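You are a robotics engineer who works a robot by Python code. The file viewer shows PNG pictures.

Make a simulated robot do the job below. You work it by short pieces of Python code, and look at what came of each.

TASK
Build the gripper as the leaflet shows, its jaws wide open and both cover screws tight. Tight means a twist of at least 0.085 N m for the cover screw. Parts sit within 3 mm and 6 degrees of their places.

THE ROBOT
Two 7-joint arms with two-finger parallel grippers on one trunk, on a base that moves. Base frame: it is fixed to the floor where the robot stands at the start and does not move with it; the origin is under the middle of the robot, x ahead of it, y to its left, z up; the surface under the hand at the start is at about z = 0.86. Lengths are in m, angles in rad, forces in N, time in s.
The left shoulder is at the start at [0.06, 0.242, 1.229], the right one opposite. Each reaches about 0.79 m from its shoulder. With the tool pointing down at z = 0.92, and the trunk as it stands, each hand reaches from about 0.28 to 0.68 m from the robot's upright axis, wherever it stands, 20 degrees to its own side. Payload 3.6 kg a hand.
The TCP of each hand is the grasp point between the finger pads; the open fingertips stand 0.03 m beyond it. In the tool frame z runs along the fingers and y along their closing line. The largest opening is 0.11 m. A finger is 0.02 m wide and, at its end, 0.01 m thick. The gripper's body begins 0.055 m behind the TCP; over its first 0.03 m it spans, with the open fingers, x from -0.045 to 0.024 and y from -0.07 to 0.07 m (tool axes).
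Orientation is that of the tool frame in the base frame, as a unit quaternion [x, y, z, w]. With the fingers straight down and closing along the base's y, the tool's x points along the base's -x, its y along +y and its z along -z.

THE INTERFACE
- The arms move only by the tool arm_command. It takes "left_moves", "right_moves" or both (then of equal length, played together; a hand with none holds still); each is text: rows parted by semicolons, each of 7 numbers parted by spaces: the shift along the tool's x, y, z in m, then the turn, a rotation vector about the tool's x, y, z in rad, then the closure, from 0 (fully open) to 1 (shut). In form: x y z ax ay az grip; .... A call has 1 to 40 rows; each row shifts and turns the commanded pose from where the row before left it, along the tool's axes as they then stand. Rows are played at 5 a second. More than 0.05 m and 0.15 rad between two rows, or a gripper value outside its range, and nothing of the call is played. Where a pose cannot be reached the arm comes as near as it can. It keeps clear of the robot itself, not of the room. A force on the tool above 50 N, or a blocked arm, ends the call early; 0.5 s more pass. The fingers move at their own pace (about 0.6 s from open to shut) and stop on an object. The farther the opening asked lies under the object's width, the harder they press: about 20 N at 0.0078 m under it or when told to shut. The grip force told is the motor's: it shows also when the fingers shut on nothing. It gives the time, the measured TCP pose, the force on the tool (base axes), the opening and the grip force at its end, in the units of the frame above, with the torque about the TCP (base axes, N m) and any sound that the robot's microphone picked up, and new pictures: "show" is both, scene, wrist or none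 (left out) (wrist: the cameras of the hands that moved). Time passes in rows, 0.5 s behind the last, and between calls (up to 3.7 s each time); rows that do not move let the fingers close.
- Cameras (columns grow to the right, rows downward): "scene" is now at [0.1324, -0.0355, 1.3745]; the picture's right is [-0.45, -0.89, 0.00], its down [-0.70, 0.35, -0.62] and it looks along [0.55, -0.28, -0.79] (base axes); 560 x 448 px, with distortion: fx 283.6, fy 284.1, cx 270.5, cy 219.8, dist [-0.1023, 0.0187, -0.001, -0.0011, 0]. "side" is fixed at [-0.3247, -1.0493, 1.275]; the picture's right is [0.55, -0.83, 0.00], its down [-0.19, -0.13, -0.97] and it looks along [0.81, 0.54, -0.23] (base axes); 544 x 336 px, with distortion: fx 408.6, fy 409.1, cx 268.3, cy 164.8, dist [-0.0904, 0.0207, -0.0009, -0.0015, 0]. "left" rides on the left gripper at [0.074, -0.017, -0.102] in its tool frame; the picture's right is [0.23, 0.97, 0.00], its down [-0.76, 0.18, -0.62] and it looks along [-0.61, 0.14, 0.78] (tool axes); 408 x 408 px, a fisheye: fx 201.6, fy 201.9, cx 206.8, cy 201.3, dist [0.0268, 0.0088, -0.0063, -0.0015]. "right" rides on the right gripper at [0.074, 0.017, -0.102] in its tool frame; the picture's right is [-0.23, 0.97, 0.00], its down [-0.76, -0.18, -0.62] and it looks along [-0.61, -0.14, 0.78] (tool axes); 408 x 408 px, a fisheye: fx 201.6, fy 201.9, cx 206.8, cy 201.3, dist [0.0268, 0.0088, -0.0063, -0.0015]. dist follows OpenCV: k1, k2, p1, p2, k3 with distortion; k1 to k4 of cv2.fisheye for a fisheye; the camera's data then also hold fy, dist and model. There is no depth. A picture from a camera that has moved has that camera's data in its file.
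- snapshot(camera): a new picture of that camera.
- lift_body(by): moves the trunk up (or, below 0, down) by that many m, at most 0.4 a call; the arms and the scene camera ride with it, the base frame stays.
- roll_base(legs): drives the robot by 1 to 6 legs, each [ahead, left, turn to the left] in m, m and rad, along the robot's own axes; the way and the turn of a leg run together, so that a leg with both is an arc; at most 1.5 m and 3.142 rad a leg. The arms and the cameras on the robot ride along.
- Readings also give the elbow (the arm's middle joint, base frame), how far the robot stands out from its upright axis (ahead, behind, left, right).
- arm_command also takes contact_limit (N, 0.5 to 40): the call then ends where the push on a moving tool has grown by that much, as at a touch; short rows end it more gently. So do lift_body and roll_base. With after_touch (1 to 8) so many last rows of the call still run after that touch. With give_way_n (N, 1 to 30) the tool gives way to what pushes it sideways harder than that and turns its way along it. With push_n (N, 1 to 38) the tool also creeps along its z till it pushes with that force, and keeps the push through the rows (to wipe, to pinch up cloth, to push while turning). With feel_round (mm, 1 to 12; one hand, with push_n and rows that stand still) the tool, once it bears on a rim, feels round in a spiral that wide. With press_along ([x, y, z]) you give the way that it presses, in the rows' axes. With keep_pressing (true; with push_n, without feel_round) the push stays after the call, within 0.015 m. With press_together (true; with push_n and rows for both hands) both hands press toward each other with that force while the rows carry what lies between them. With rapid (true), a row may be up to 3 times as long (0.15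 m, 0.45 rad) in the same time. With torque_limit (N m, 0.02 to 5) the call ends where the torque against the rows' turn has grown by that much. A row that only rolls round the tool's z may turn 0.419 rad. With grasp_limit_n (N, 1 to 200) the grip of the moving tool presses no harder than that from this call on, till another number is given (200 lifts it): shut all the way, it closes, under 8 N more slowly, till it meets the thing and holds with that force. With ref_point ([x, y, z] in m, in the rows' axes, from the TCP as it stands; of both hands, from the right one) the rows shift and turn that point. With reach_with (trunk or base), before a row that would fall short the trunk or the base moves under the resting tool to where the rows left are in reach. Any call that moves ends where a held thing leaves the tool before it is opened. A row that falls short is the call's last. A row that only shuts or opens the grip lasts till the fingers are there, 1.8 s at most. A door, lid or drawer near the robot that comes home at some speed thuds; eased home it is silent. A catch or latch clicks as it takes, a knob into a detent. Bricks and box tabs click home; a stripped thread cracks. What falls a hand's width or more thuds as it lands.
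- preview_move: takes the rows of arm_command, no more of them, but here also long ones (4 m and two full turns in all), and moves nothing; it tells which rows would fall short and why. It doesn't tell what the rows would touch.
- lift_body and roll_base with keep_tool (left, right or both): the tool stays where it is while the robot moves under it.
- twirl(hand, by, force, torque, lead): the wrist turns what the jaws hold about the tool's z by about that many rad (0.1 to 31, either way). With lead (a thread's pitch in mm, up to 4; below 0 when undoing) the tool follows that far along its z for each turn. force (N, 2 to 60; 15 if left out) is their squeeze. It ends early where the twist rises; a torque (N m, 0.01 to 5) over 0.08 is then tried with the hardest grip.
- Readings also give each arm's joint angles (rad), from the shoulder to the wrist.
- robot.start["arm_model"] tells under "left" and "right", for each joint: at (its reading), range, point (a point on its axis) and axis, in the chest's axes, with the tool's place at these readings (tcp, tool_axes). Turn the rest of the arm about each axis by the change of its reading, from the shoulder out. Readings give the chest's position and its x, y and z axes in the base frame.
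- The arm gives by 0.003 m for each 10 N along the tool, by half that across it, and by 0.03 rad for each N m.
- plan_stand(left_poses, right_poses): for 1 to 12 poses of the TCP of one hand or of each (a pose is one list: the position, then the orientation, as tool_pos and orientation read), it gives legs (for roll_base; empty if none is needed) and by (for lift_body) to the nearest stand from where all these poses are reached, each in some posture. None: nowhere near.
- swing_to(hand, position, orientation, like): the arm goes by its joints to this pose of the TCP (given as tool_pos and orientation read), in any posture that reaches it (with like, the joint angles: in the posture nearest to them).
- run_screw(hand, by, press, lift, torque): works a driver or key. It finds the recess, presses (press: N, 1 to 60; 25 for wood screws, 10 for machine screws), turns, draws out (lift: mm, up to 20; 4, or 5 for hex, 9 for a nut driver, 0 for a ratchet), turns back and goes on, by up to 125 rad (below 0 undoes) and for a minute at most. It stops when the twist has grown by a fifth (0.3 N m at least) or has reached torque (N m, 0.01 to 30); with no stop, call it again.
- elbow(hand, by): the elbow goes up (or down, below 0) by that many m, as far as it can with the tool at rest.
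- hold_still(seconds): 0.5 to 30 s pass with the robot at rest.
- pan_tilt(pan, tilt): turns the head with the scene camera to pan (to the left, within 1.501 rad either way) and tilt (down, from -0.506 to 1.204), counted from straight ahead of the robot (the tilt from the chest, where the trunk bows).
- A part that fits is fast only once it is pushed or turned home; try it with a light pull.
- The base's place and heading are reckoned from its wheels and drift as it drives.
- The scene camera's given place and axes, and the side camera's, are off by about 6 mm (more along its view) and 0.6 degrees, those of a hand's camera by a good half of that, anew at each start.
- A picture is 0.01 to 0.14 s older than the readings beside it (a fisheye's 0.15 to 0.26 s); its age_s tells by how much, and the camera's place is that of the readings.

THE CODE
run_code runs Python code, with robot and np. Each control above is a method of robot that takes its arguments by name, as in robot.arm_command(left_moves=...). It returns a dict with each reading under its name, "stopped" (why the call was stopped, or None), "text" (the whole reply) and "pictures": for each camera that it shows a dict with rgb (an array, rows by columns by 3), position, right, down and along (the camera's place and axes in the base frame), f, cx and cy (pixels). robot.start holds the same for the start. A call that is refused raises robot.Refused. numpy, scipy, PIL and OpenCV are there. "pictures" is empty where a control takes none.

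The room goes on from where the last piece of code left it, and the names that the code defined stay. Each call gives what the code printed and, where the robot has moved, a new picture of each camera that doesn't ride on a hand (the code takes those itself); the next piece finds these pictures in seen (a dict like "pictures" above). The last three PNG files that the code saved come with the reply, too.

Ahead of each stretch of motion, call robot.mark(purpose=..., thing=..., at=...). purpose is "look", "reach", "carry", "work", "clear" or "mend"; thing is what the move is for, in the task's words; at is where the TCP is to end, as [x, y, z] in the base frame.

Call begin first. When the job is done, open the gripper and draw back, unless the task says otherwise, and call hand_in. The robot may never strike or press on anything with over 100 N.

Request:
begin()

```text
The code runs in /workdir/runs/start0.
time_s: 0.0
left_tool_pos: [0.3505, 0.0, 1.1832]
left_orientation: [0.0, 1.0, 0.0, 0.001]
left_contact_force: [0.1, 0.5, -1.0]
left_torque: [-0.01, 0.02, -0.01]
left_finger_gap: 0.1099
left_gripper_force: 0.0
left_joint angles: [2.217, 0.241, -1.646, 1.873, 2.637, -1.782, 2.142]
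left_elbow: [0.3261, 0.2868, 1.3854]
right_tool_pos: [0.4009, -0.356, 1.2315]
right_orientation: [0.001, 1.0, 0.0, 0.0]
right_contact_force: [0.4, -0.1, -0.7]
right_torque: [0.01, -0.01, 0.02]
right_finger_gap: 0.1096
right_gripper_force: 0.0
right_joint angles: [2.435, 1.147, -1.874, 1.852, 2.861, -2.368, 1.604]
right_elbow: [0.1772, -0.5173, 1.3236]
trunk travel left (down, up): [-0.345, 0.419]
robot x, y, heading: [-0.0012, 0.0019, 0.001]
stands out: [0.453, 0.27, 0.34, 0.585]
chest position: [0.0408, 0.0001, 1.2315]
chest axes: [[0.9938, 0.0, -0.1109], [0.0, 1.0, 0.0002], [0.1109, -0.0002, 0.9938]]
head pan, tilt: [-0.464, 0.904]
at 0 s; pictures: scene, side
```

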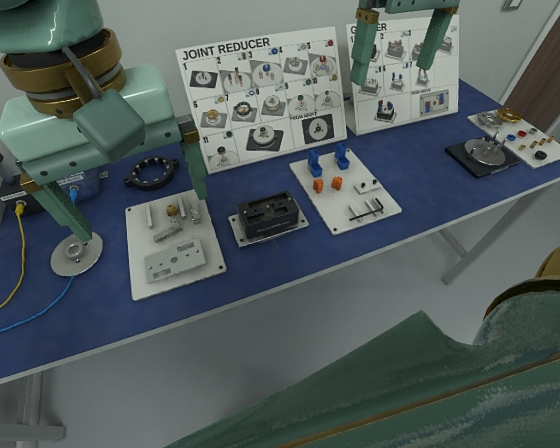

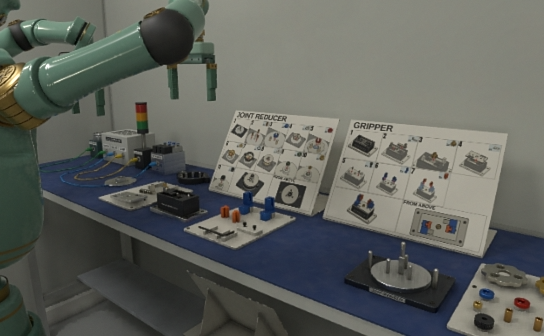

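```python
from PIL import Image
import cv2, os
print(os.getcwd())
print(robot.start.keys())
def save(pic,name,scale=2,crop=None):
    im=pic['rgb'] if isinstance(pic,dict) else pic
    if crop is not None:
        x0,y0,x1,y1=crop; im=im[y0:y1,x0:x1]
    im=cv2.resize(im,None,fx=scale,fy=scale,interpolation=cv2.INTER_CUBIC)
    Image.fromarray(im).save(name)
P={}
for c in ['scene','side','left','right']:
    r=robot.snapshot(camera=c)
    P[c]=r['pictures'][c]
    print(c,{k:v for k,v in P[c].items() if k!='rgb'})
save(P['left'],'l.png',2.5);save(P['right'],'r.png',2.5);save(P['side'],'s.png',5,(320,110,520,260))
print(robot.start['arm_model'])
```

```text
/workdir/runs/start0
dict_keys(['stopped', 'text', 'time_s', 'left_tool_pos', 'left_orientation', 'left_contact_force', 'left_torque', 'left_finger_gap', 'left_gripper_force', 'left_joint angles', 'left_elbow', 'right_tool_pos', 'right_orientation', 'right_contact_force', 'right_torque', 'right_finger_gap', 'right_gripper_force', 'right_joint angles', 'right_elbow', 'trunk travel left (down, up)', 'robot x, y, heading', 'stands out', 'chest position', 'chest axes', 'head pan, tilt', 'pictures', 'arm_model'])
scene {'position': array([ 0.1324, -0.0355,  1.3745]), 'right': array([-4.476e-01, -8.942e-01,  1.000e-04]), 'down': array([-0.7033,  0.352 , -0.6176]), 'along': array([ 0.5522, -0.2765, -0.7865]), 'f': 283.6, 'cx': 270.5, 'cy': 219.8, 'fy': 284.1, 'dist': array([-0.1023,  0.0187, -0.001 , -0.0011,  0.    ]), 'model': 'radial', 'age_s': 0.029}
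side {'position': array([-0.3247, -1.0493,  1.275 ]), 'right': array([ 0.5507, -0.8347,  0.    ]), 'down': array([-0.1905, -0.1257, -0.9736]), 'along': array([ 0.8126,  0.5362, -0.2282]), 'f': 408.6, 'cx': 268.3, 'cy': 164.8, 'fy': 409.1, 'dist': array([-0.0904,  0.0207, -0.0009, -0.0015,  0.    ]), 'model': 'radial', 'age_s': 0.026}
left {'position': array([ 0.2749, -0.0183,  1.2824]), 'right': array([-2.276e-01,  9.737e-01,  3.000e-04]), 'down': array([0.7628, 0.1782, 0.6216]), 'along': array([ 0.6053,  0.1416, -0.7834]), 'f': 201.6, 'cx': 206.8, 'cy': 201.3, 'fy': 201.9, 'dist': array([ 0.0268,  0.0088, -0.0063, -0.0015]), 'model': 'fisheye', 'age_s': 0.225}
right {'position': array([ 0.3276, -0.3397,  1.3316]), 'right': array([ 2.280e-01,  9.736e-01, -6.000e-04]), 'down': array([ 0.7623, -0.1781,  0.6222]), 'along': array([ 0.6057, -0.1423, -0.7829]), 'f': 201.6, 'cx': 206.8, 'cy': 201.3, 'fy': 201.9, 'dist': array([ 0.0268,  0.0088, -0.0063, -0.0015]), 'model': 'fisheye', 'age_s': 0.226}
{'left': {'at': [2.2157, 0.24138, -1.64637, 1.87326, 2.63737, -1.78163, 2.14187], 'range': [[-1.15192, 2.96706], [-0.40143, 2.56563], [-2.56563, 2.56563], [0.03491, 2.51327], [-2.86234, 2.86234], [-2.86234, 2.86234], [-3.00197, 3.00197]], 'point': [[0.0194, 0.1739, 0.0002], [0.0194, 0.2419, 0.0002], [0.092, 0.2643, 0.0548], [0.2683, 0.2883, 0.1848], [0.2914, 0.1948, 0.1931], [0.2903, -0.0002, 0.1746], [0.2964, -0.0002, 0.1199]], 'axis': [[0.0, -1.0, 0.0002], [-0.6015, 0.0001, 0.7989], [-0.7757, -0.2391, -0.584], [0.5854, 0.0732, -0.8075], [0.0059, 0.9955, 0.0946], [-0.78, 0.4675, 0.4159], [-0.1114, -0.0001, 0.9938]], 'slides': [False, False, False, False, False, False, False], 'tcp': [0.3114, -0.0001, -0.0143], 'tool_axes': [[-0.9938, -0.0006, -0.1114], [-0.0006, 1.0, 0.0001], [0.1114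, 0.0001, -0.9938]]}, 'right': {'at': [2.43543, 1.14755, -1.87379, 1.85127, 2.8599, -2.36771, 1.60431], 'range': [[-1.15192, 2.96706], [-0.40143, 2.56563], [-2.56563, 2.56563], [0.03491, 2.51327], [-2.86234, 2.86234], [-2.86234, 2.86234], [-3.00197, 3.00197]], 'point': [[0.0194, -0.1735, 0.0002], [0.0194, -0.2415, 0.0003], [0.0443, -0.3268, 0.0295], [0.1256, -0.5145, 0.1115], [0.2027, -0.4789, 0.1576], [0.3372, -0.3557, 0.2289], [0.3433, -0.3557, 0.1742]], 'axis': [[0.0, -1.0, 0.0002], [0.7612, -0.0001, -0.6485], [0.2664, -0.9117, 0.3128], [-0.5501, 0.1227, 0.826], [0.6868, 0.6292, 0.3639], [0.9154, 0.0279, -0.4015], [0.1105, -0.0005, -0.9939]], 'slides': [False, False, False, False, False, False, False], 'tcp': [0.3582, -0.3558, 0.04], 'tool_axes': [[-0.9939, 0.001, -0.1105], [0.001, 1.0, -0.0004], [0.1105, -0.0005, -0.9939]]}}
at 0 s; pictures: l.png, r.png, s.png
```

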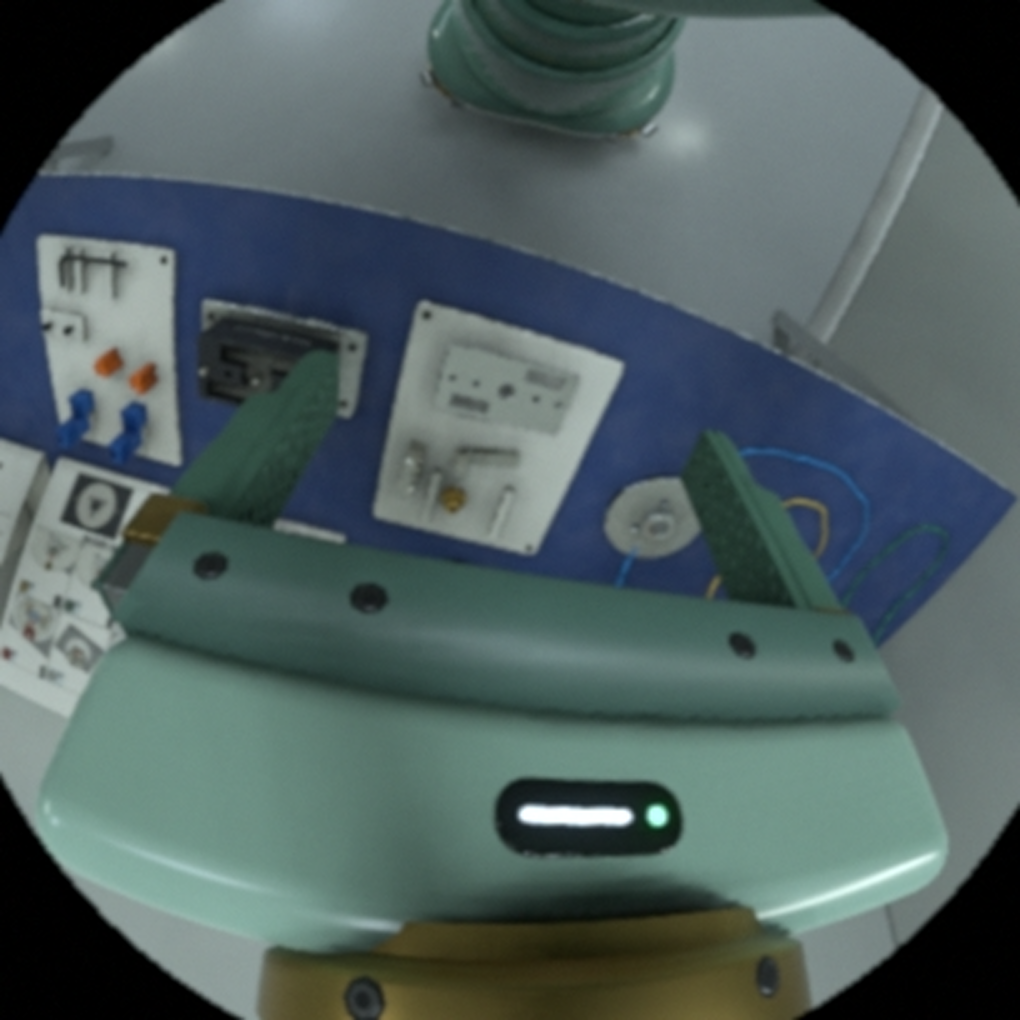

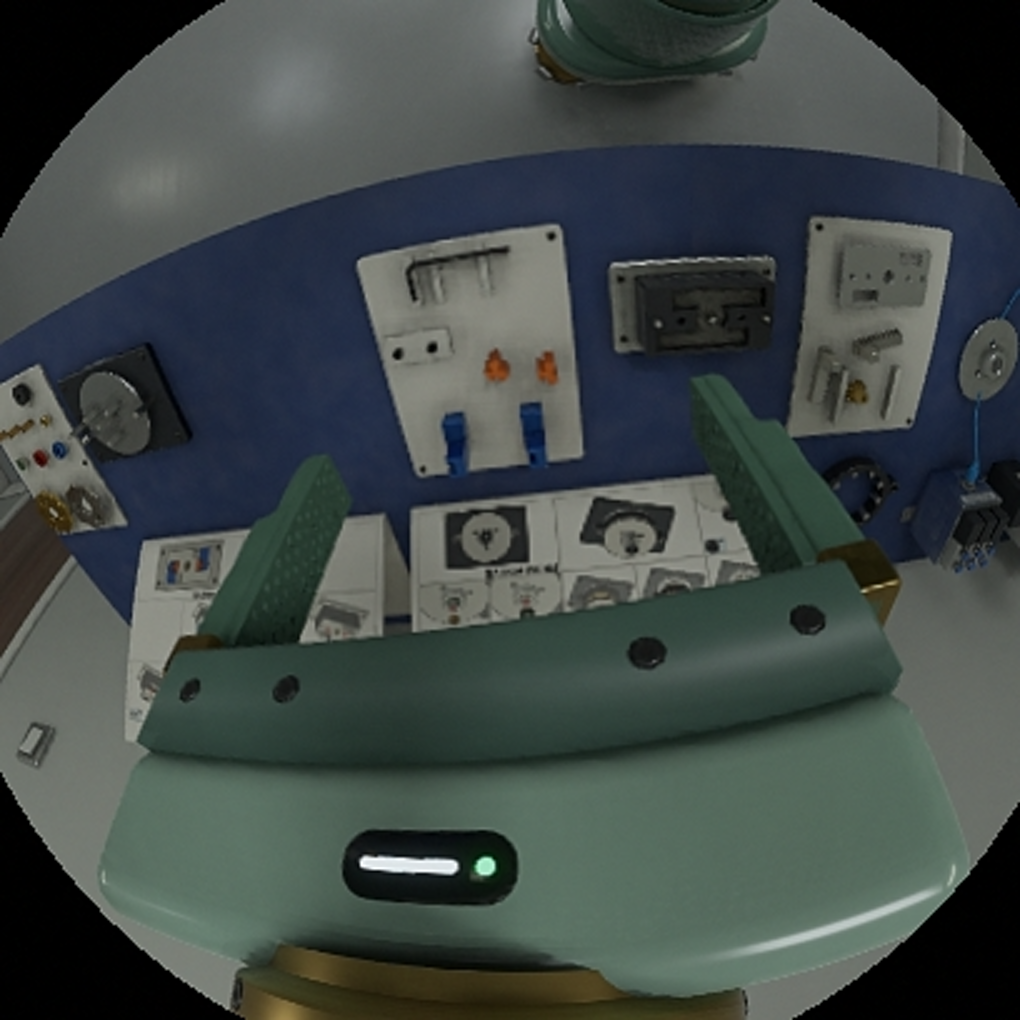

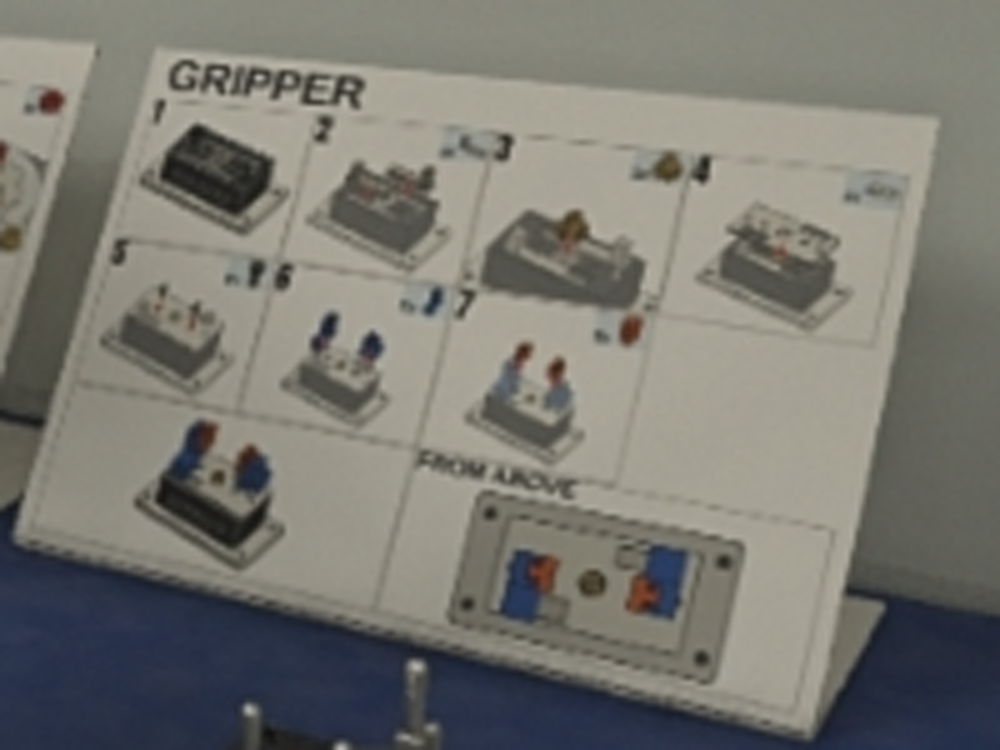

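```python
save(P['scene'],'a.png',6,(115,175,315,305))
save(P['scene'],'b.png',7,(270,125,420,245))
save(P['side'],'c.png',6,(90,160,310,260))
r2=robot.snapshot(camera='scene')['pictures']['scene']
print(np.abs(r2['rgb'].astype(int)-P['scene']['rgb']).mean())
```

```text
0.8204068346088436
at 0 s; pictures: a.png, b.png, c.png
```

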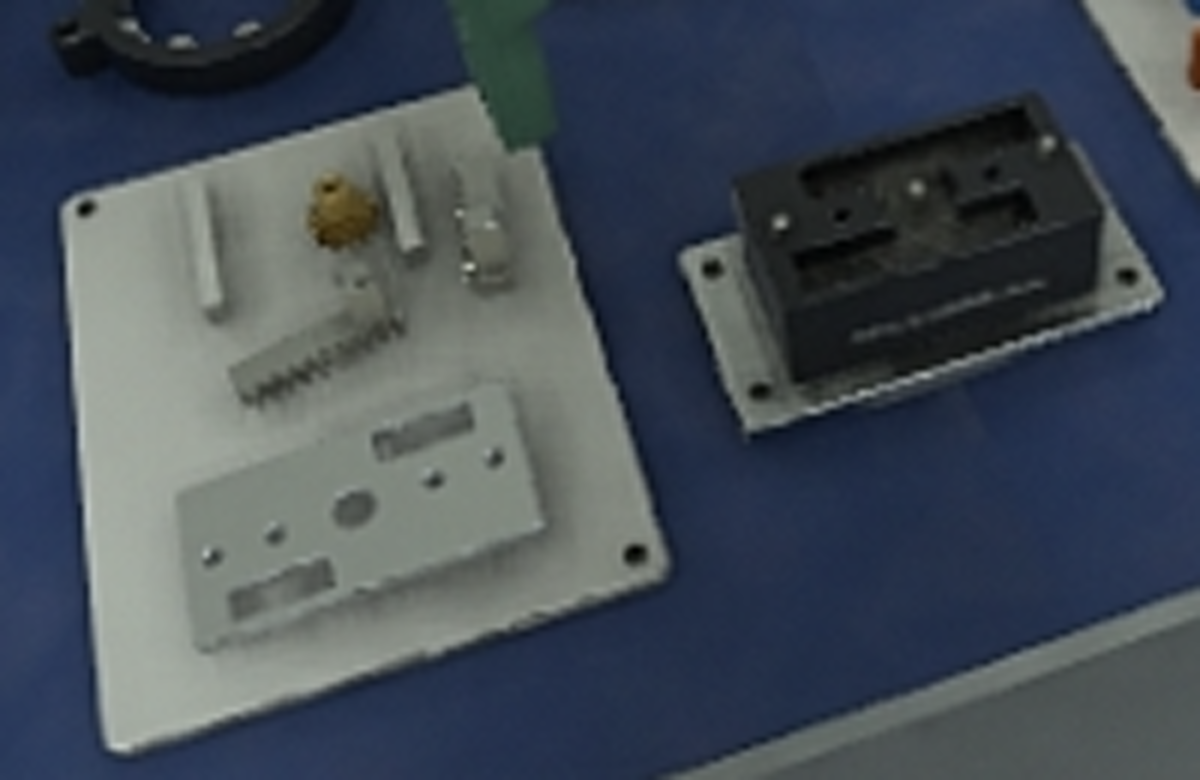

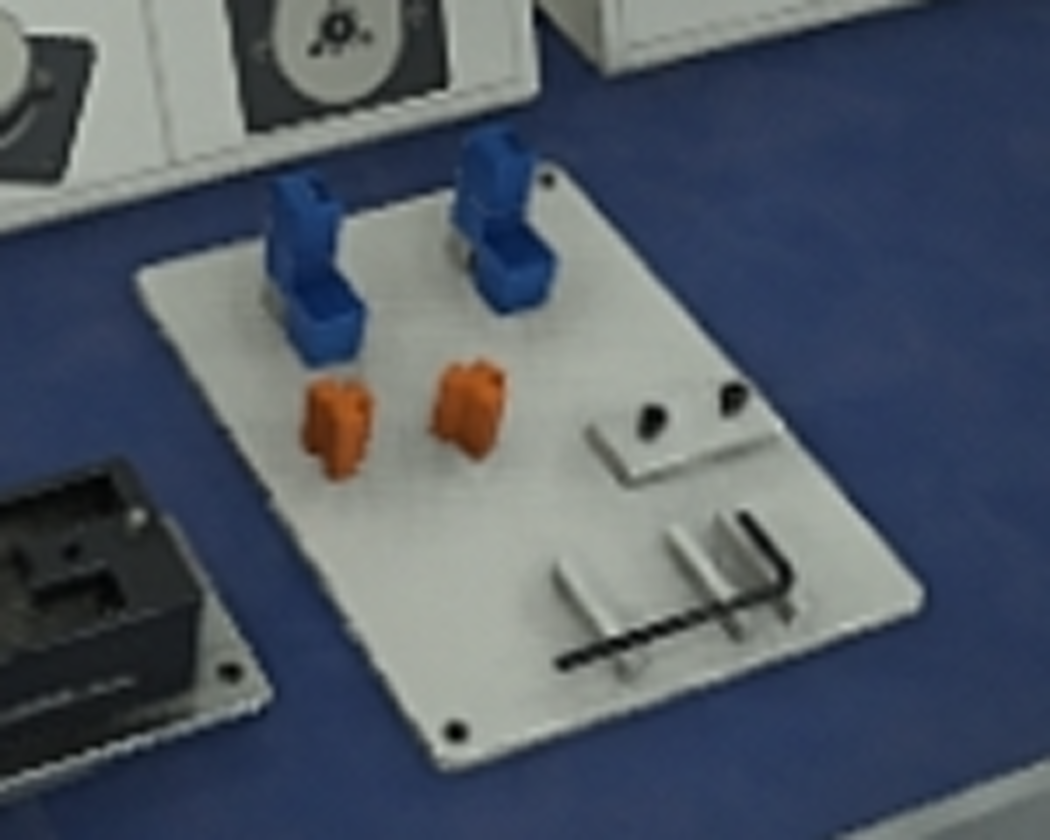

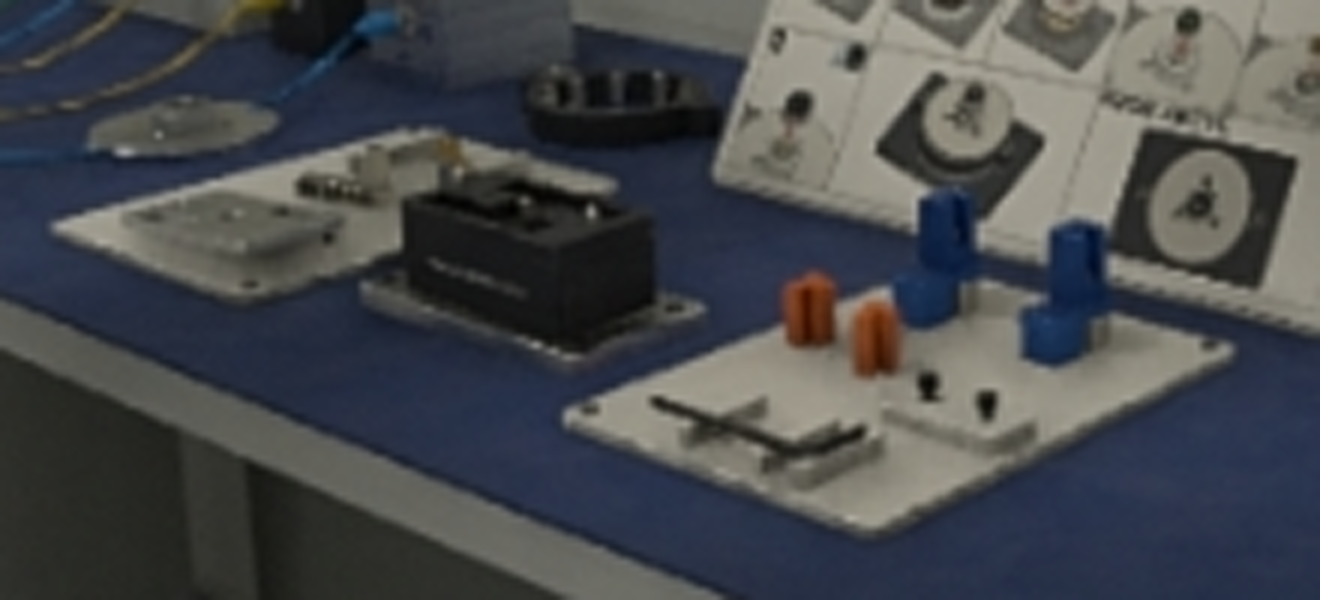

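```python
from scipy.spatial.transform import Rotation as Rot
from scipy.optimize import least_squares
def camR(p):
    R=np.array([p['right'],p['down'],p['along']],float)
    U,_,Vt=np.linalg.svd(R); return U@Vt
def proj(p,X):
    X=np.asarray(X,float); sh=X.shape[:-1]
    c=(X.reshape(-1,3)-p['position'])@camR(p).T
    d=p['dist']
    if p['model']=='fisheye':
        r=np.hypot(c[:,0],c[:,1])+1e-12; th=np.arctan2(r,c[:,2])
        td=th*(1+d[0]*th**2+d[1]*th**4+d[2]*th**6+d[3]*th**8)
        x=c[:,0]/r*td; y=c[:,1]/r*td
    else:
        a=c[:,0]/c[:,2]; b=c[:,1]/c[:,2]; r2=a*a+b*b
        k=1+d[0]*r2+d[1]*r2*r2+d[4]*r2**3
        x=a*k+2*d[2]*a*b+d[3]*(r2+2*a*a); y=b*k+d[2]*(r2+2*b*b)+2*d[3]*a*b
    return np.stack([p['f']*x+p['cx'],p['fy']*y+p['cy']],-1).reshape(sh+(2,))
def ray(p,uv):
    K=np.array([[p['f'],0,p['cx']],[0,p['fy'],p['cy']],[0,0,1.]])
    pt=np.array(uv,float).reshape(1,1,2)
    if p['model']=='fisheye':
        x=(uv[0]-p['cx'])/p['f']; y=(uv[1]-p['cy'])/p['fy']; td=np.hypot(x,y)+1e-12; th=td; d=p['dist']
        for _ in range(30): th=td/(1+d[0]*th**2+d[1]*th**4+d[2]*th**6+d[3]*th**8)
        v=np.array([x/td*np.sin(th),y/td*np.sin(th),np.cos(th)])
    else:
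        n=cv2.undistortPointsIter(pt,K,np.array(p['dist']),None,None,(3,50,1e-9)).ravel(); v=np.array([n[0],n[1],1.]); v/=np.linalg.norm(v)
    return camR(p).T@v
def onz(p,uv,z):
    v=ray(p,uv); return p['position']+v*(z-p['position'][2])/v[2]
def tri(obs):
    A=np.zeros((3,3));b=np.zeros(3)
    for p,uv in obs:
        v=ray(p,uv); M=np.eye(3)-np.outer(v,v); A+=M; b+=M@p['position']
    X=np.linalg.solve(A,b)
    return X,[np.round(proj(p,X)-uv,2) for p,uv in obs]
def top(p,x0,x1,y0,y1,z,res=0.0004,grid=0.01,name=None,gain=1,gamma=1):
    # picture: up=+x, left=+y
    xs=np.arange(x1,x0,-res); ys=np.arange(y1,y0,-res)
    X,Y=np.meshgrid(xs,ys,indexing='ij')
    uv=proj(p,np.stack([X,Y,np.full_like(X,z)],-1)).astype(np.float32)
    src=np.clip(255*(p['rgb'].astype(np.float32)/255*gain)**gamma,0,255).astype(np.float32)
    im=np.clip(cv2.remap(src,uv[...,0],uv[...,1],cv2.INTER_CUBIC),0,255).astype(np.uint8).copy()
    if grid:
        for gx in np.arange(np.ceil(x0/grid)*grid,x1,grid):
            r=int(round((x1-gx)/res)); cv2.line(im,(0,r),(8,r),(255,255,0),1); cv2.putText(im,'%.0f'%(gx*1000),(10,r+4),0,0.38,(255,255,0),1)
            for gy in np.arange(np.ceil(y0/grid)*grid,y1,grid):
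                c=int(round((y1-gy)/res)); cv2.circle(im,(c,r),1,(255,0,0),-1)
        for gy in np.arange(np.ceil(y0/grid)*grid,y1,grid):
            c=int(round((y1-gy)/res)); cv2.line(im,(c,0),(c,8),(255,255,0),1); cv2.putText(im,'%.0f'%(gy*1000),(c-14,20),0,0.38,(255,255,0),1)
    if name: Image.fromarray(im).save(name)
    return im
top(P['scene'],0.28,0.72,-0.5,0.2,0.865,res=0.0005,grid=0.02,name='a.png')
top(P['right'],0.28,0.72,-0.5,0.2,0.865,res=0.0005,grid=0.02,name='b.png')
# tray corner holes
print(tri([(P['scene'],(115+635/6-.5,175+553/6-.5)),(P['right'],(819/2.5-.5,227/2.5-.5)),(P['left'],(427/2.5-.5,314/2.5-.5)),(P['side'],(90+250/6-.5,160+284/6-.5))]))
print(tri([(P['scene'],(270+455/7-.5,125+732/7-.5)),(P['right'],(551/2.5-.5,236/2.5-.5)),(P['left'],(163/2.5-.5,260/2.5-.5)),(P['side'],(90+589/6-.5,160+409/6-.5))]))
print('pin',tri([(P['scene'],(115+917/6-.5,175+188/6-.5)),(P['right'],(712/2.5-.5,320/2.5-.5)),(P['side'],(90+525/6-.5,160+203/6-.5))]))
```

```text
(array([ 0.4180305 , -0.06693518,  0.87231091]), [array([0.05, 2.49]), array([ 1.02, -1.57]), array([-1.64,  2.5 ]), array([1.07, 0.04])])
(array([ 0.39558865, -0.32438538,  0.87135104]), [array([-0.24,  1.6 ]), array([ 0.98, -1.59]), array([-1.42,  1.58]), array([ 1.15, -0.03])])
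pin (array([ 0.48187194, -0.20343186,  0.92432959]), [array([0.15, 1.1 ]), array([ 1.05, -1.11]), array([ 1.67, -0.65])])
at 0 s; pictures: a.png, b.png
```

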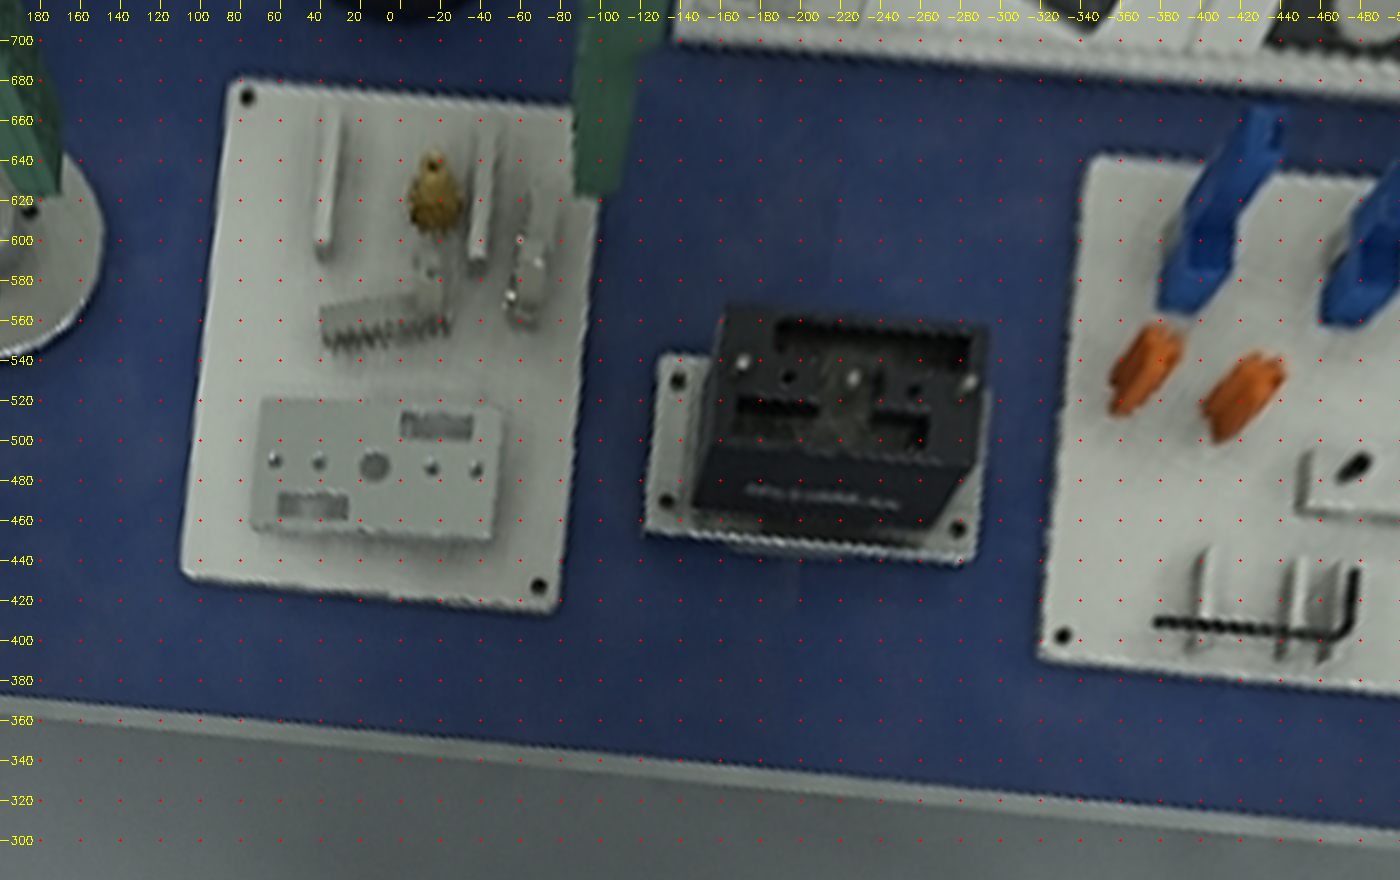

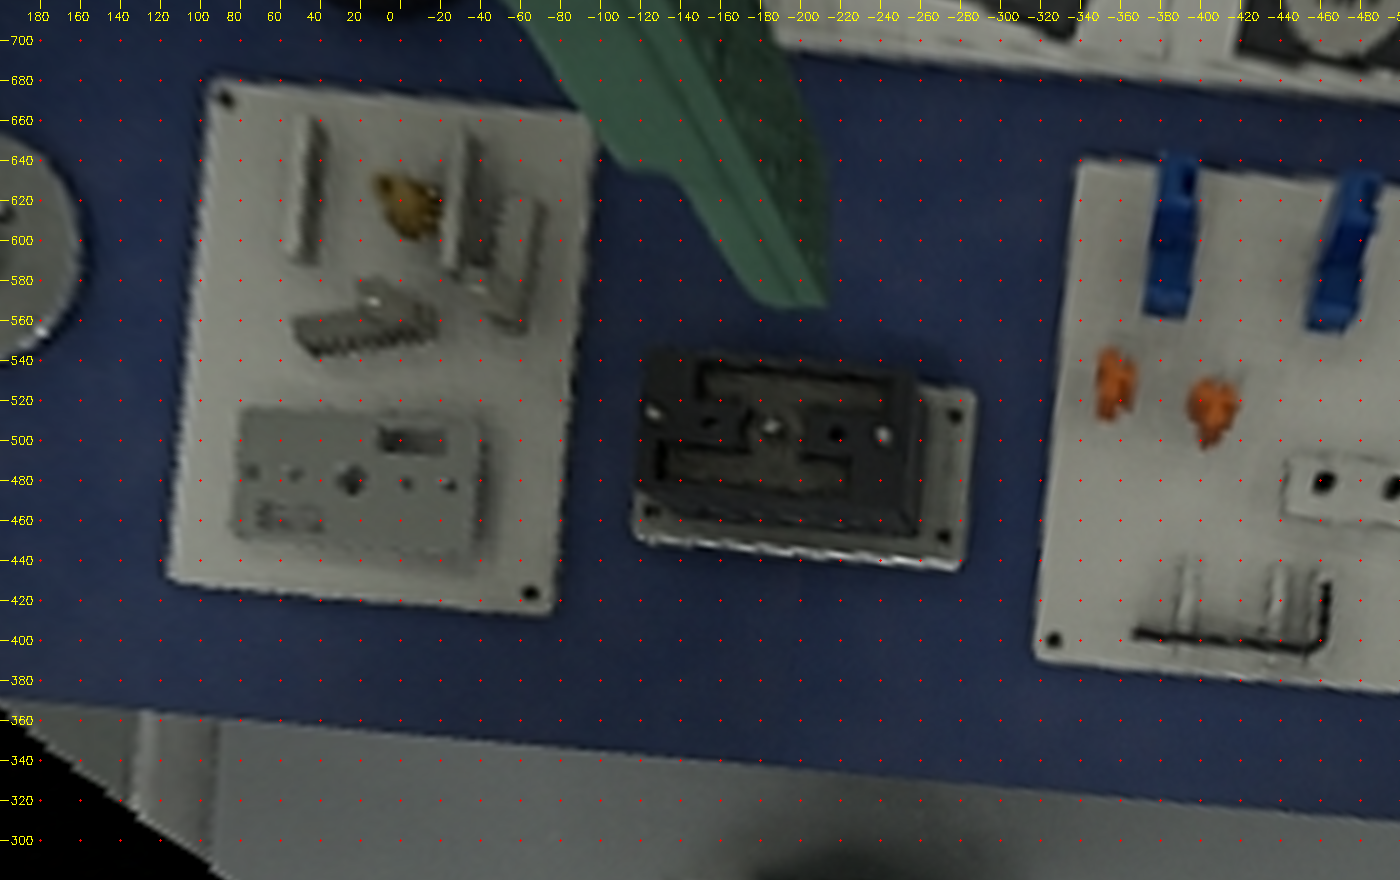

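```python
def uvc(crop,s,x,y): return (crop[0]+x/s-.5,crop[1]+y/s-.5)
BL=tri([(P['side'],uvc((320,110),5,14,540)),(P['scene'],uvc((270,125),7,610,72))]);print(BL)
TL=tri([(P['side'],uvc((320,110),5,157,48)),(P['scene'],(346,24))]);print(TL)
BR=tri([(P['side'],uvc((320,110),5,812,735)),(P['scene'],(458,112))]);print(BR)
BL,TL,BR=BL[0],TL[0],BR[0]
def plane(p,O,U,V,w,h,name=None,gain=1):
    a,b=np.meshgrid(np.linspace(0,1,w),np.linspace(0,1,h))
    uv=proj(p,O+a[...,None]*U+b[...,None]*V).astype(np.float32)
    im=np.clip(cv2.remap(p['rgb'].astype(np.float32)*gain,uv[...,0],uv[...,1],cv2.INTER_LANCZOS4),0,255).astype(np.uint8)
    if name: Image.fromarray(im).save(name)
    return im
def avg(cam,n=6):
    ps=[robot.snapshot(camera=cam)['pictures'][cam] for _ in range(n)]
    p=dict(ps[-1]); p['rgb']=np.mean([q['rgb'].astype(np.float32) for q in ps],0).round().astype(np.uint8); return p
P['side']=avg('side',8)
plane(P['side'],TL,BR-BL,BL-TL,1400,1000,'a.png',1.5)
save(P['scene'],'b.png',8,(335,0,475,145))
```

```text
(array([ 0.65433024, -0.58518603,  0.87452074]), [array([ 0.38, -0.65]), array([-0.08,  0.72])])
(array([ 0.80204595, -0.59607387,  1.13376286]), [array([ 0.04, -0.14]), array([-0.03,  0.18])])
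(array([ 0.61111103, -1.000145  ,  0.87818825]), [array([ 0.29, -0.59]), array([-0.11,  0.43])])
at 0 s; pictures: a.png, b.png
```

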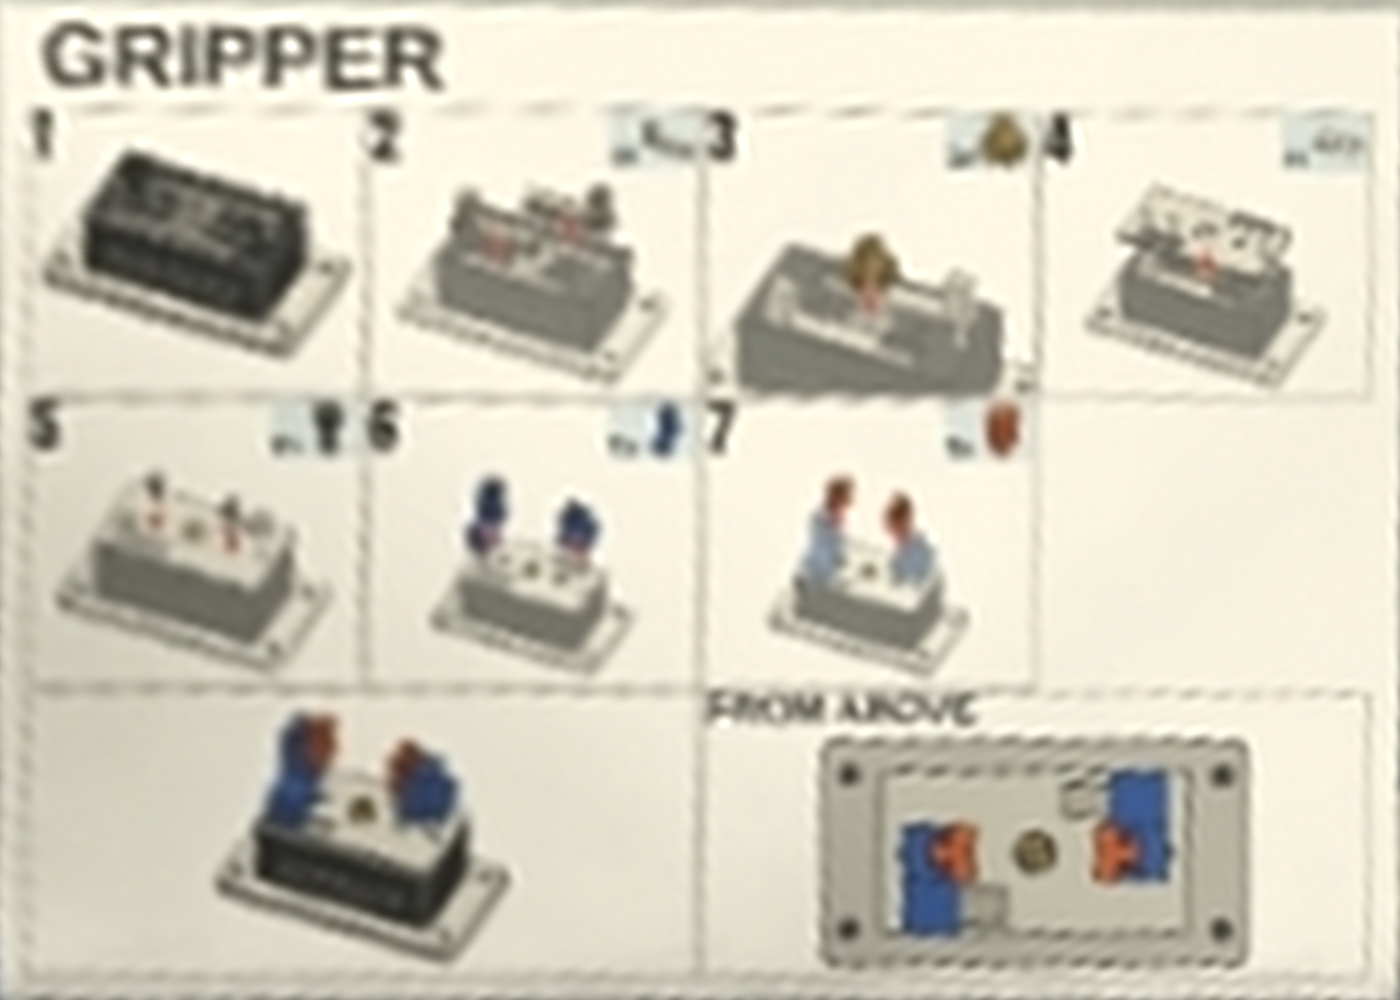

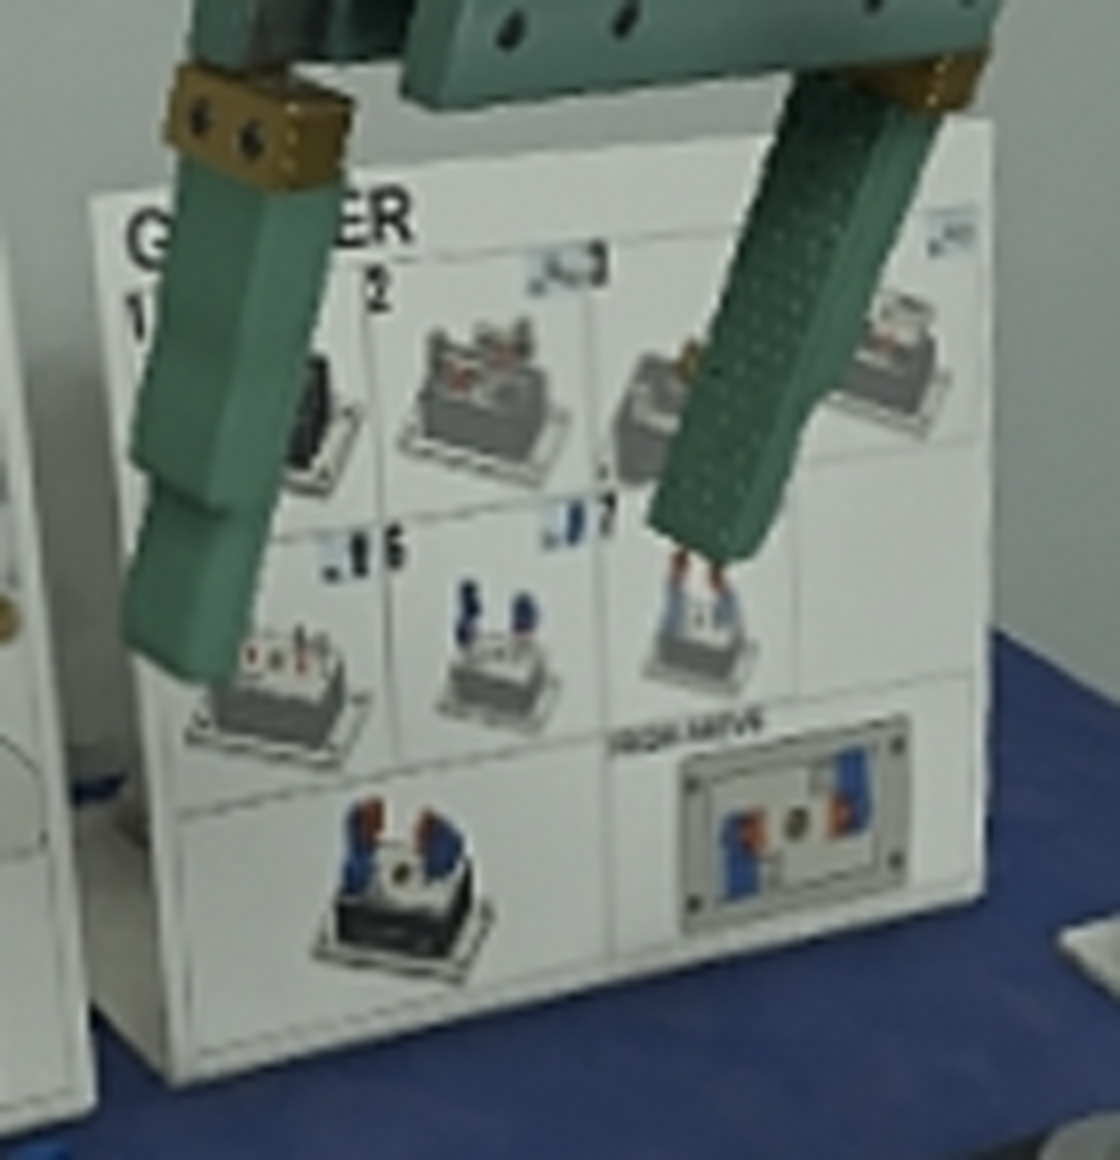

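```python
from scipy.spatial.transform import Slerp
ST={'last':robot.start}
def Rdown(yaw_deg):
    return Rot.from_euler('z',yaw_deg,degrees=True)*Rot.from_quat([0,1,0,0])
def pose(hand='right',r=None):
    r=r or ST['last']; return np.array(r[hand+'_tool_pos'],float),Rot.from_quat(r[hand+'_orientation'])
def yaw_of(R):
    m=R.as_matrix(); return np.degrees(np.arctan2(-m[0,1],m[1,1]))
def rows_from(poses,grips,p0,R0):
    out=[];p,R=p0,R0
    for (q,S),g in zip(poses,grips):
        d=R.inv().apply(q-p); a=(R.inv()*S).as_rotvec()
        out.append('%.5f %.5f %.5f %.5f %.5f %.5f %.4f'%(*d,*a,g)); p,R=q,S
    return '; '.join(out)
def prev(wps,hand='right'):
    p0,R0=pose(hand)
    txt=rows_from([(np.array(w[:3],float),Rdown(w[3])) for w in wps],[0]*len(wps),p0,R0)
    r=robot.preview_move(**{hand+'_moves':txt}); return r
r=prev([(0.48,-0.2,1.05,90),(0.56,-0.02,0.93,100)]);print(r['text'])
r=prev([(0.48,-0.2,1.05,140),(0.56,-0.02,0.93,280),(0.5,-0.245,0.96,265)]);print(r['text'])
r=prev([(0.48,-0.2,1.05,-40),(0.56,-0.02,0.93,-80),(0.5,-0.245,0.96,-95)]);print(r['text'])
r=prev([(0.48,-0.2,1.05,90),(0.57,-0.06,0.93,175),(0.61,-0.015,0.92,90)]);print(r['text'])
print(robot.plan_stand(right_poses=[[*w[:3],*Rdown(w[3]).as_quat()] for w in [(0.61,-0.015,0.915,90),(0.48,-0.2,1.05,90),(0.6,-0.47,0.94,0),(0.475,-0.49,0.91,0),(0.48,0.015,0.91,90)]]))
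```

```text
every row is in reach
right hand would fall short: row 2, 3 (row 2: joint 7 at its end (1 is at the shoulder); short by 0.025 m and 0.244 rad; another posture of the arm reaches the last pose; with reach_with the robot looks for a place from which the rows are in reach)
every row is in reach
right hand would fall short: row 3 (row 3: the arm is stretched; short by 0.003 m and 0.052 rad; the last pose is in reach with the trunk moved by -0.15 m; with reach_with the robot looks for a place from which the rows are in reach)
{'stopped': None, 'text': 'legs: [[0.15, 0.0, 0.0]]\nby: 0.0', 'legs': [[0.15, 0.0, 0.0]], 'by': 0.0, 'pictures': {}}
at 0 s; pictures: scene, side
```

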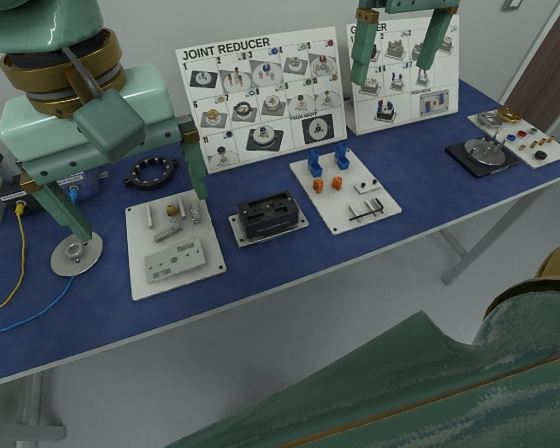

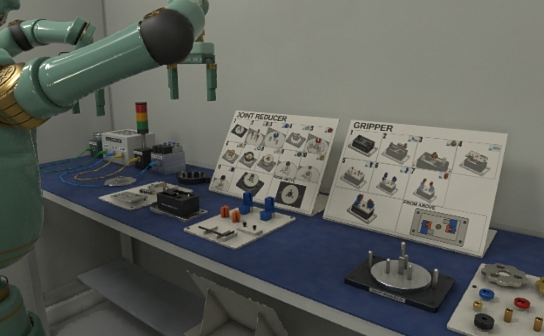

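```python
print(onz(P['left'],(570/2.5,135/2.5),0.03), onz(P['left'],(570/2.5,135/2.5),0.15),onz(P['right'],(600/2.5,85/2.5),0.05))
print(onz(P['left'],(570/2.5,45/2.5),0.5))
save(P['side'],'a.png',3,(0,120,400,336))
```

```text
[0.18670645 0.08387159 0.03      ] [0.1951568  0.07408192 0.15      ] [ 0.185603   -0.11418116  0.05      ]
[0.0887019  0.01245162 0.5       ]
at 0 s; pictures: a.png
```

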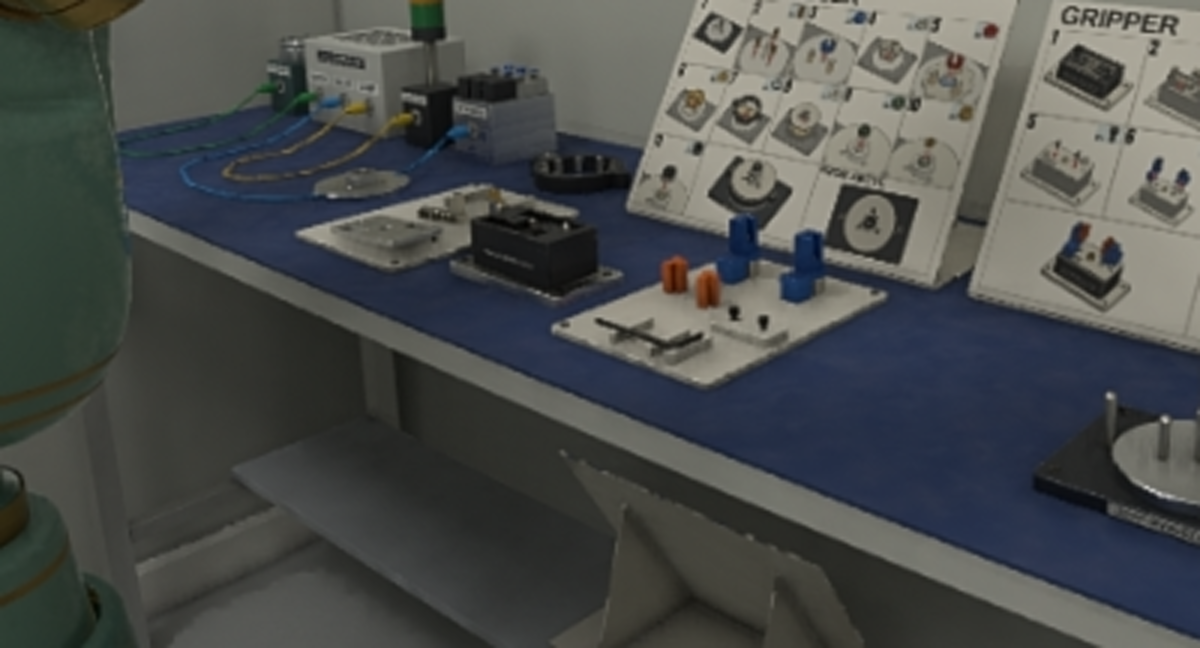

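```python
from scipy.interpolate import PchipInterpolator
G={'right':0.0,'left':0.0}; YAW={'right':0.0,'left':0.0}
LOG=[]; PICS=[]
def g_of(gap): return float(np.clip(1-gap/0.11,0,1))
def cur(hand='right'):
    p,R=pose(hand); y=yaw_of(R); y+=360*round((YAW[hand]-y)/360); return p,y
def rep(r,hand='right'):
    ST['last']=r; LOG.append(r)
    p,R=pose(hand); _,y=cur(hand); YAW[hand]=y
    z=R.apply([0,0,1])
    print('t=%.1f'%r['time_s'],'pos',np.round(p*1000,1),'yaw %.2f'%y,'tilt',np.round(np.degrees(z[:2]),2),'F',r[hand+'_contact_force'],'T',r[hand+'_torque'],'gap %.1f'%(1000*r[hand+'_finger_gap']),'gf',r[hand+'_gripper_force'],'stopped',r['stopped'])
    for l in r['text'].split('\n'):
        if not any(l.startswith(k) for k in ['time_s','left_','right_','trunk travel','robot x','stands out','chest ','head pan']): print('   >',l)
    return r
def plan(wps,hand='right',v=0.035,w=7.0,n=None,ease=True):
    p,y=cur(hand)
    W=[np.array([*p,y,G[hand]])]
    for q in wps:
        q=list(q); W.append(np.array([*q[:4],q[4] if len(q)>4 else W[-1][4]],float))
    W=np.array(W); d=np.diff(W,axis=0)
    c=np.maximum(np.maximum(np.linalg.norm(d[:,:3],axis=1)/v,np.abs(d[:,3])/w),1e-3)
    s=np.r_[0,np.cumsum(c)]
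    f=PchipInterpolator(s,W,axis=0)
    N=n or int(np.ceil(s[-1]*(1.25 if ease else 1)))+(1 if ease else 0)
    while True:
        t=np.linspace(0,1,N+1)
        if ease:
            tt=np.linspace(0,1,401); vel=np.clip(np.minimum(tt,1-tt)/0.2,0.15,1); u=np.r_[0,np.cumsum((vel[1:]+vel[:-1])/2)]; t=np.interp(t,tt,u/u[-1])
        Q=f(t*s[-1]); dd=np.diff(Q,axis=0)
        if n or (np.linalg.norm(dd[:,:3],axis=1).max()<0.048 and np.abs(dd[:,3]).max()<8.3): break
        N+=1
    return Q[1:]
def rows_of(Q,hand):
    p0,R0=pose(hand)
    return rows_from([(q[:3],Rdown(q[3])) for q in Q],np.clip(Q[:,4],0,1),p0,R0)
def go(wps,hand='right',v=0.035,w=7.0,hold=0,ease=True,n=None,**kw):
    Q=plan(wps,hand,v,w,n=n,ease=ease)
    if hold: Q=np.vstack([Q]+[Q[-1:]]*hold)
    assert len(Q)<=40,len(Q)
    r=robot.arm_command(**{hand+'_moves':rows_of(Q,hand)},**kw)
    G[hand]=float(np.clip(Q[-1,4],0,1)); YAW[hand]=Q[-1,3] if not r['stopped'] else YAW[hand]
    return rep(r,hand)
def pic(tag,cam='right',n=3):
    p=avg(cam,n); r=ST['last']
    if cam in('right','left'):
        p['tp'],p['tR']=pose(cam); p['gap']=r[cam+'_finger_gap']
    p['tag']=tag; PICS.append(p); P[tag]=p; return p
P['r0']=dict(P['right']); P['r0']['tp'],P['r0']['tR']=pose('right')
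robot.mark(purpose='reach',thing='rack',at=[0.48,-0.356,1.23])
r=rep(robot.roll_base(legs=[[0.08,0,0]]))
print(r['robot x, y, heading'],r['left_tool_pos'])
QR=plan([(0.455,-0.215,1.01,-60,g_of(0.06))],'right')
QL=plan([(0.38,0.30,1.16,0,0)],'left',n=len(QR))
print(len(QR),np.abs(np.diff(QL,axis=0)).max(0))
pv=robot.preview_move(left_moves=rows_of(QL,'left'),right_moves=rows_of(QR,'right'));print(pv['text'])
```

```text
t=1.9 pos [ 477.3 -357.2 1230. ] yaw -0.11 tilt [-0.11  0.  ] F [-0.4, 0.1, 0.4] T [0.0, 0.0, 0.02] gap 109.6 gf 0.0 stopped None
[0.0784, -0.0013, -0.004] [0.4267, -0.001, 1.1821]
12 [0.00483737 0.03117879 0.00228921 0.01186985 0.        ]
every row is in reach
at 2 s; pictures: scene, side
```

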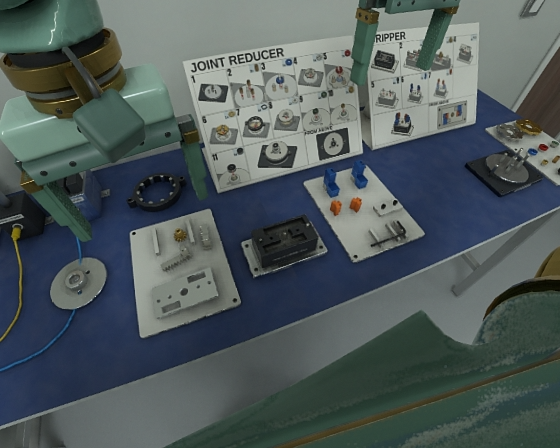

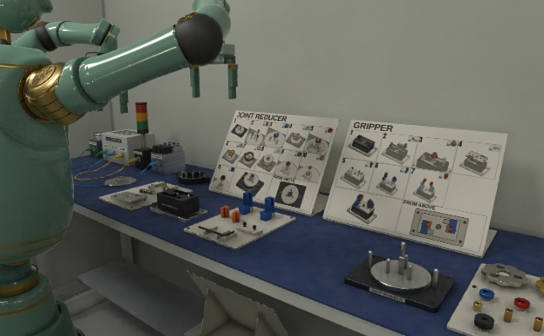

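```python
pic('sc1','scene'); pic('r1')
print(prev([(0.50,-0.265,0.99,-35),(0.56,-0.02,0.93,-80),(0.5,-0.245,0.96,-95)])['text'])
QR=plan([(0.50,-0.265,0.99,-35,g_of(0.07))],'right')
QL=plan([(0.38,0.30,1.16,0,0)],'left',n=len(QR))
print(len(QR),np.abs(np.diff(QL,axis=0)).max(0))
robot.mark(purpose='reach',thing='rack',at=[0.50,-0.265,0.99])
r=robot.arm_command(left_moves=rows_of(QL,'left'),right_moves=rows_of(QR,'right'));G['right']=QR[-1,4];YAW['right']=-35;rep(r)
p=pic('r2'); save(p,'a.png',3)
top(p,0.42,0.55,-0.30,-0.11,0.918,res=0.00015,grid=0.01,name='b.png',gamma=0.6)
print(r['chest position'],r['right_joint angles'])
```

```text
every row is in reach
11 [0.00527713 0.03401322 0.00249732 0.01294893 0.        ]
t=4.8 pos [ 498.2 -265.1  990.9] yaw -34.91 tilt [-0.22  0.07] F [-0.4, 0.2, 0.2] T [-0.01, 0.0, 0.02] gap 70.1 gf 0.0 stopped None
   > left joints allow a turn about the tool's z of: [4.887, -1.222]
   > right joints allow a turn about the tool's z of: [1.047, -5.236]
[0.1165, 0.0014, 1.2324] [1.855, 0.986, -1.95, 2.028, 2.021, -1.573, 2.098]
at 5 s; pictures: scene, side, a.png, b.png
```

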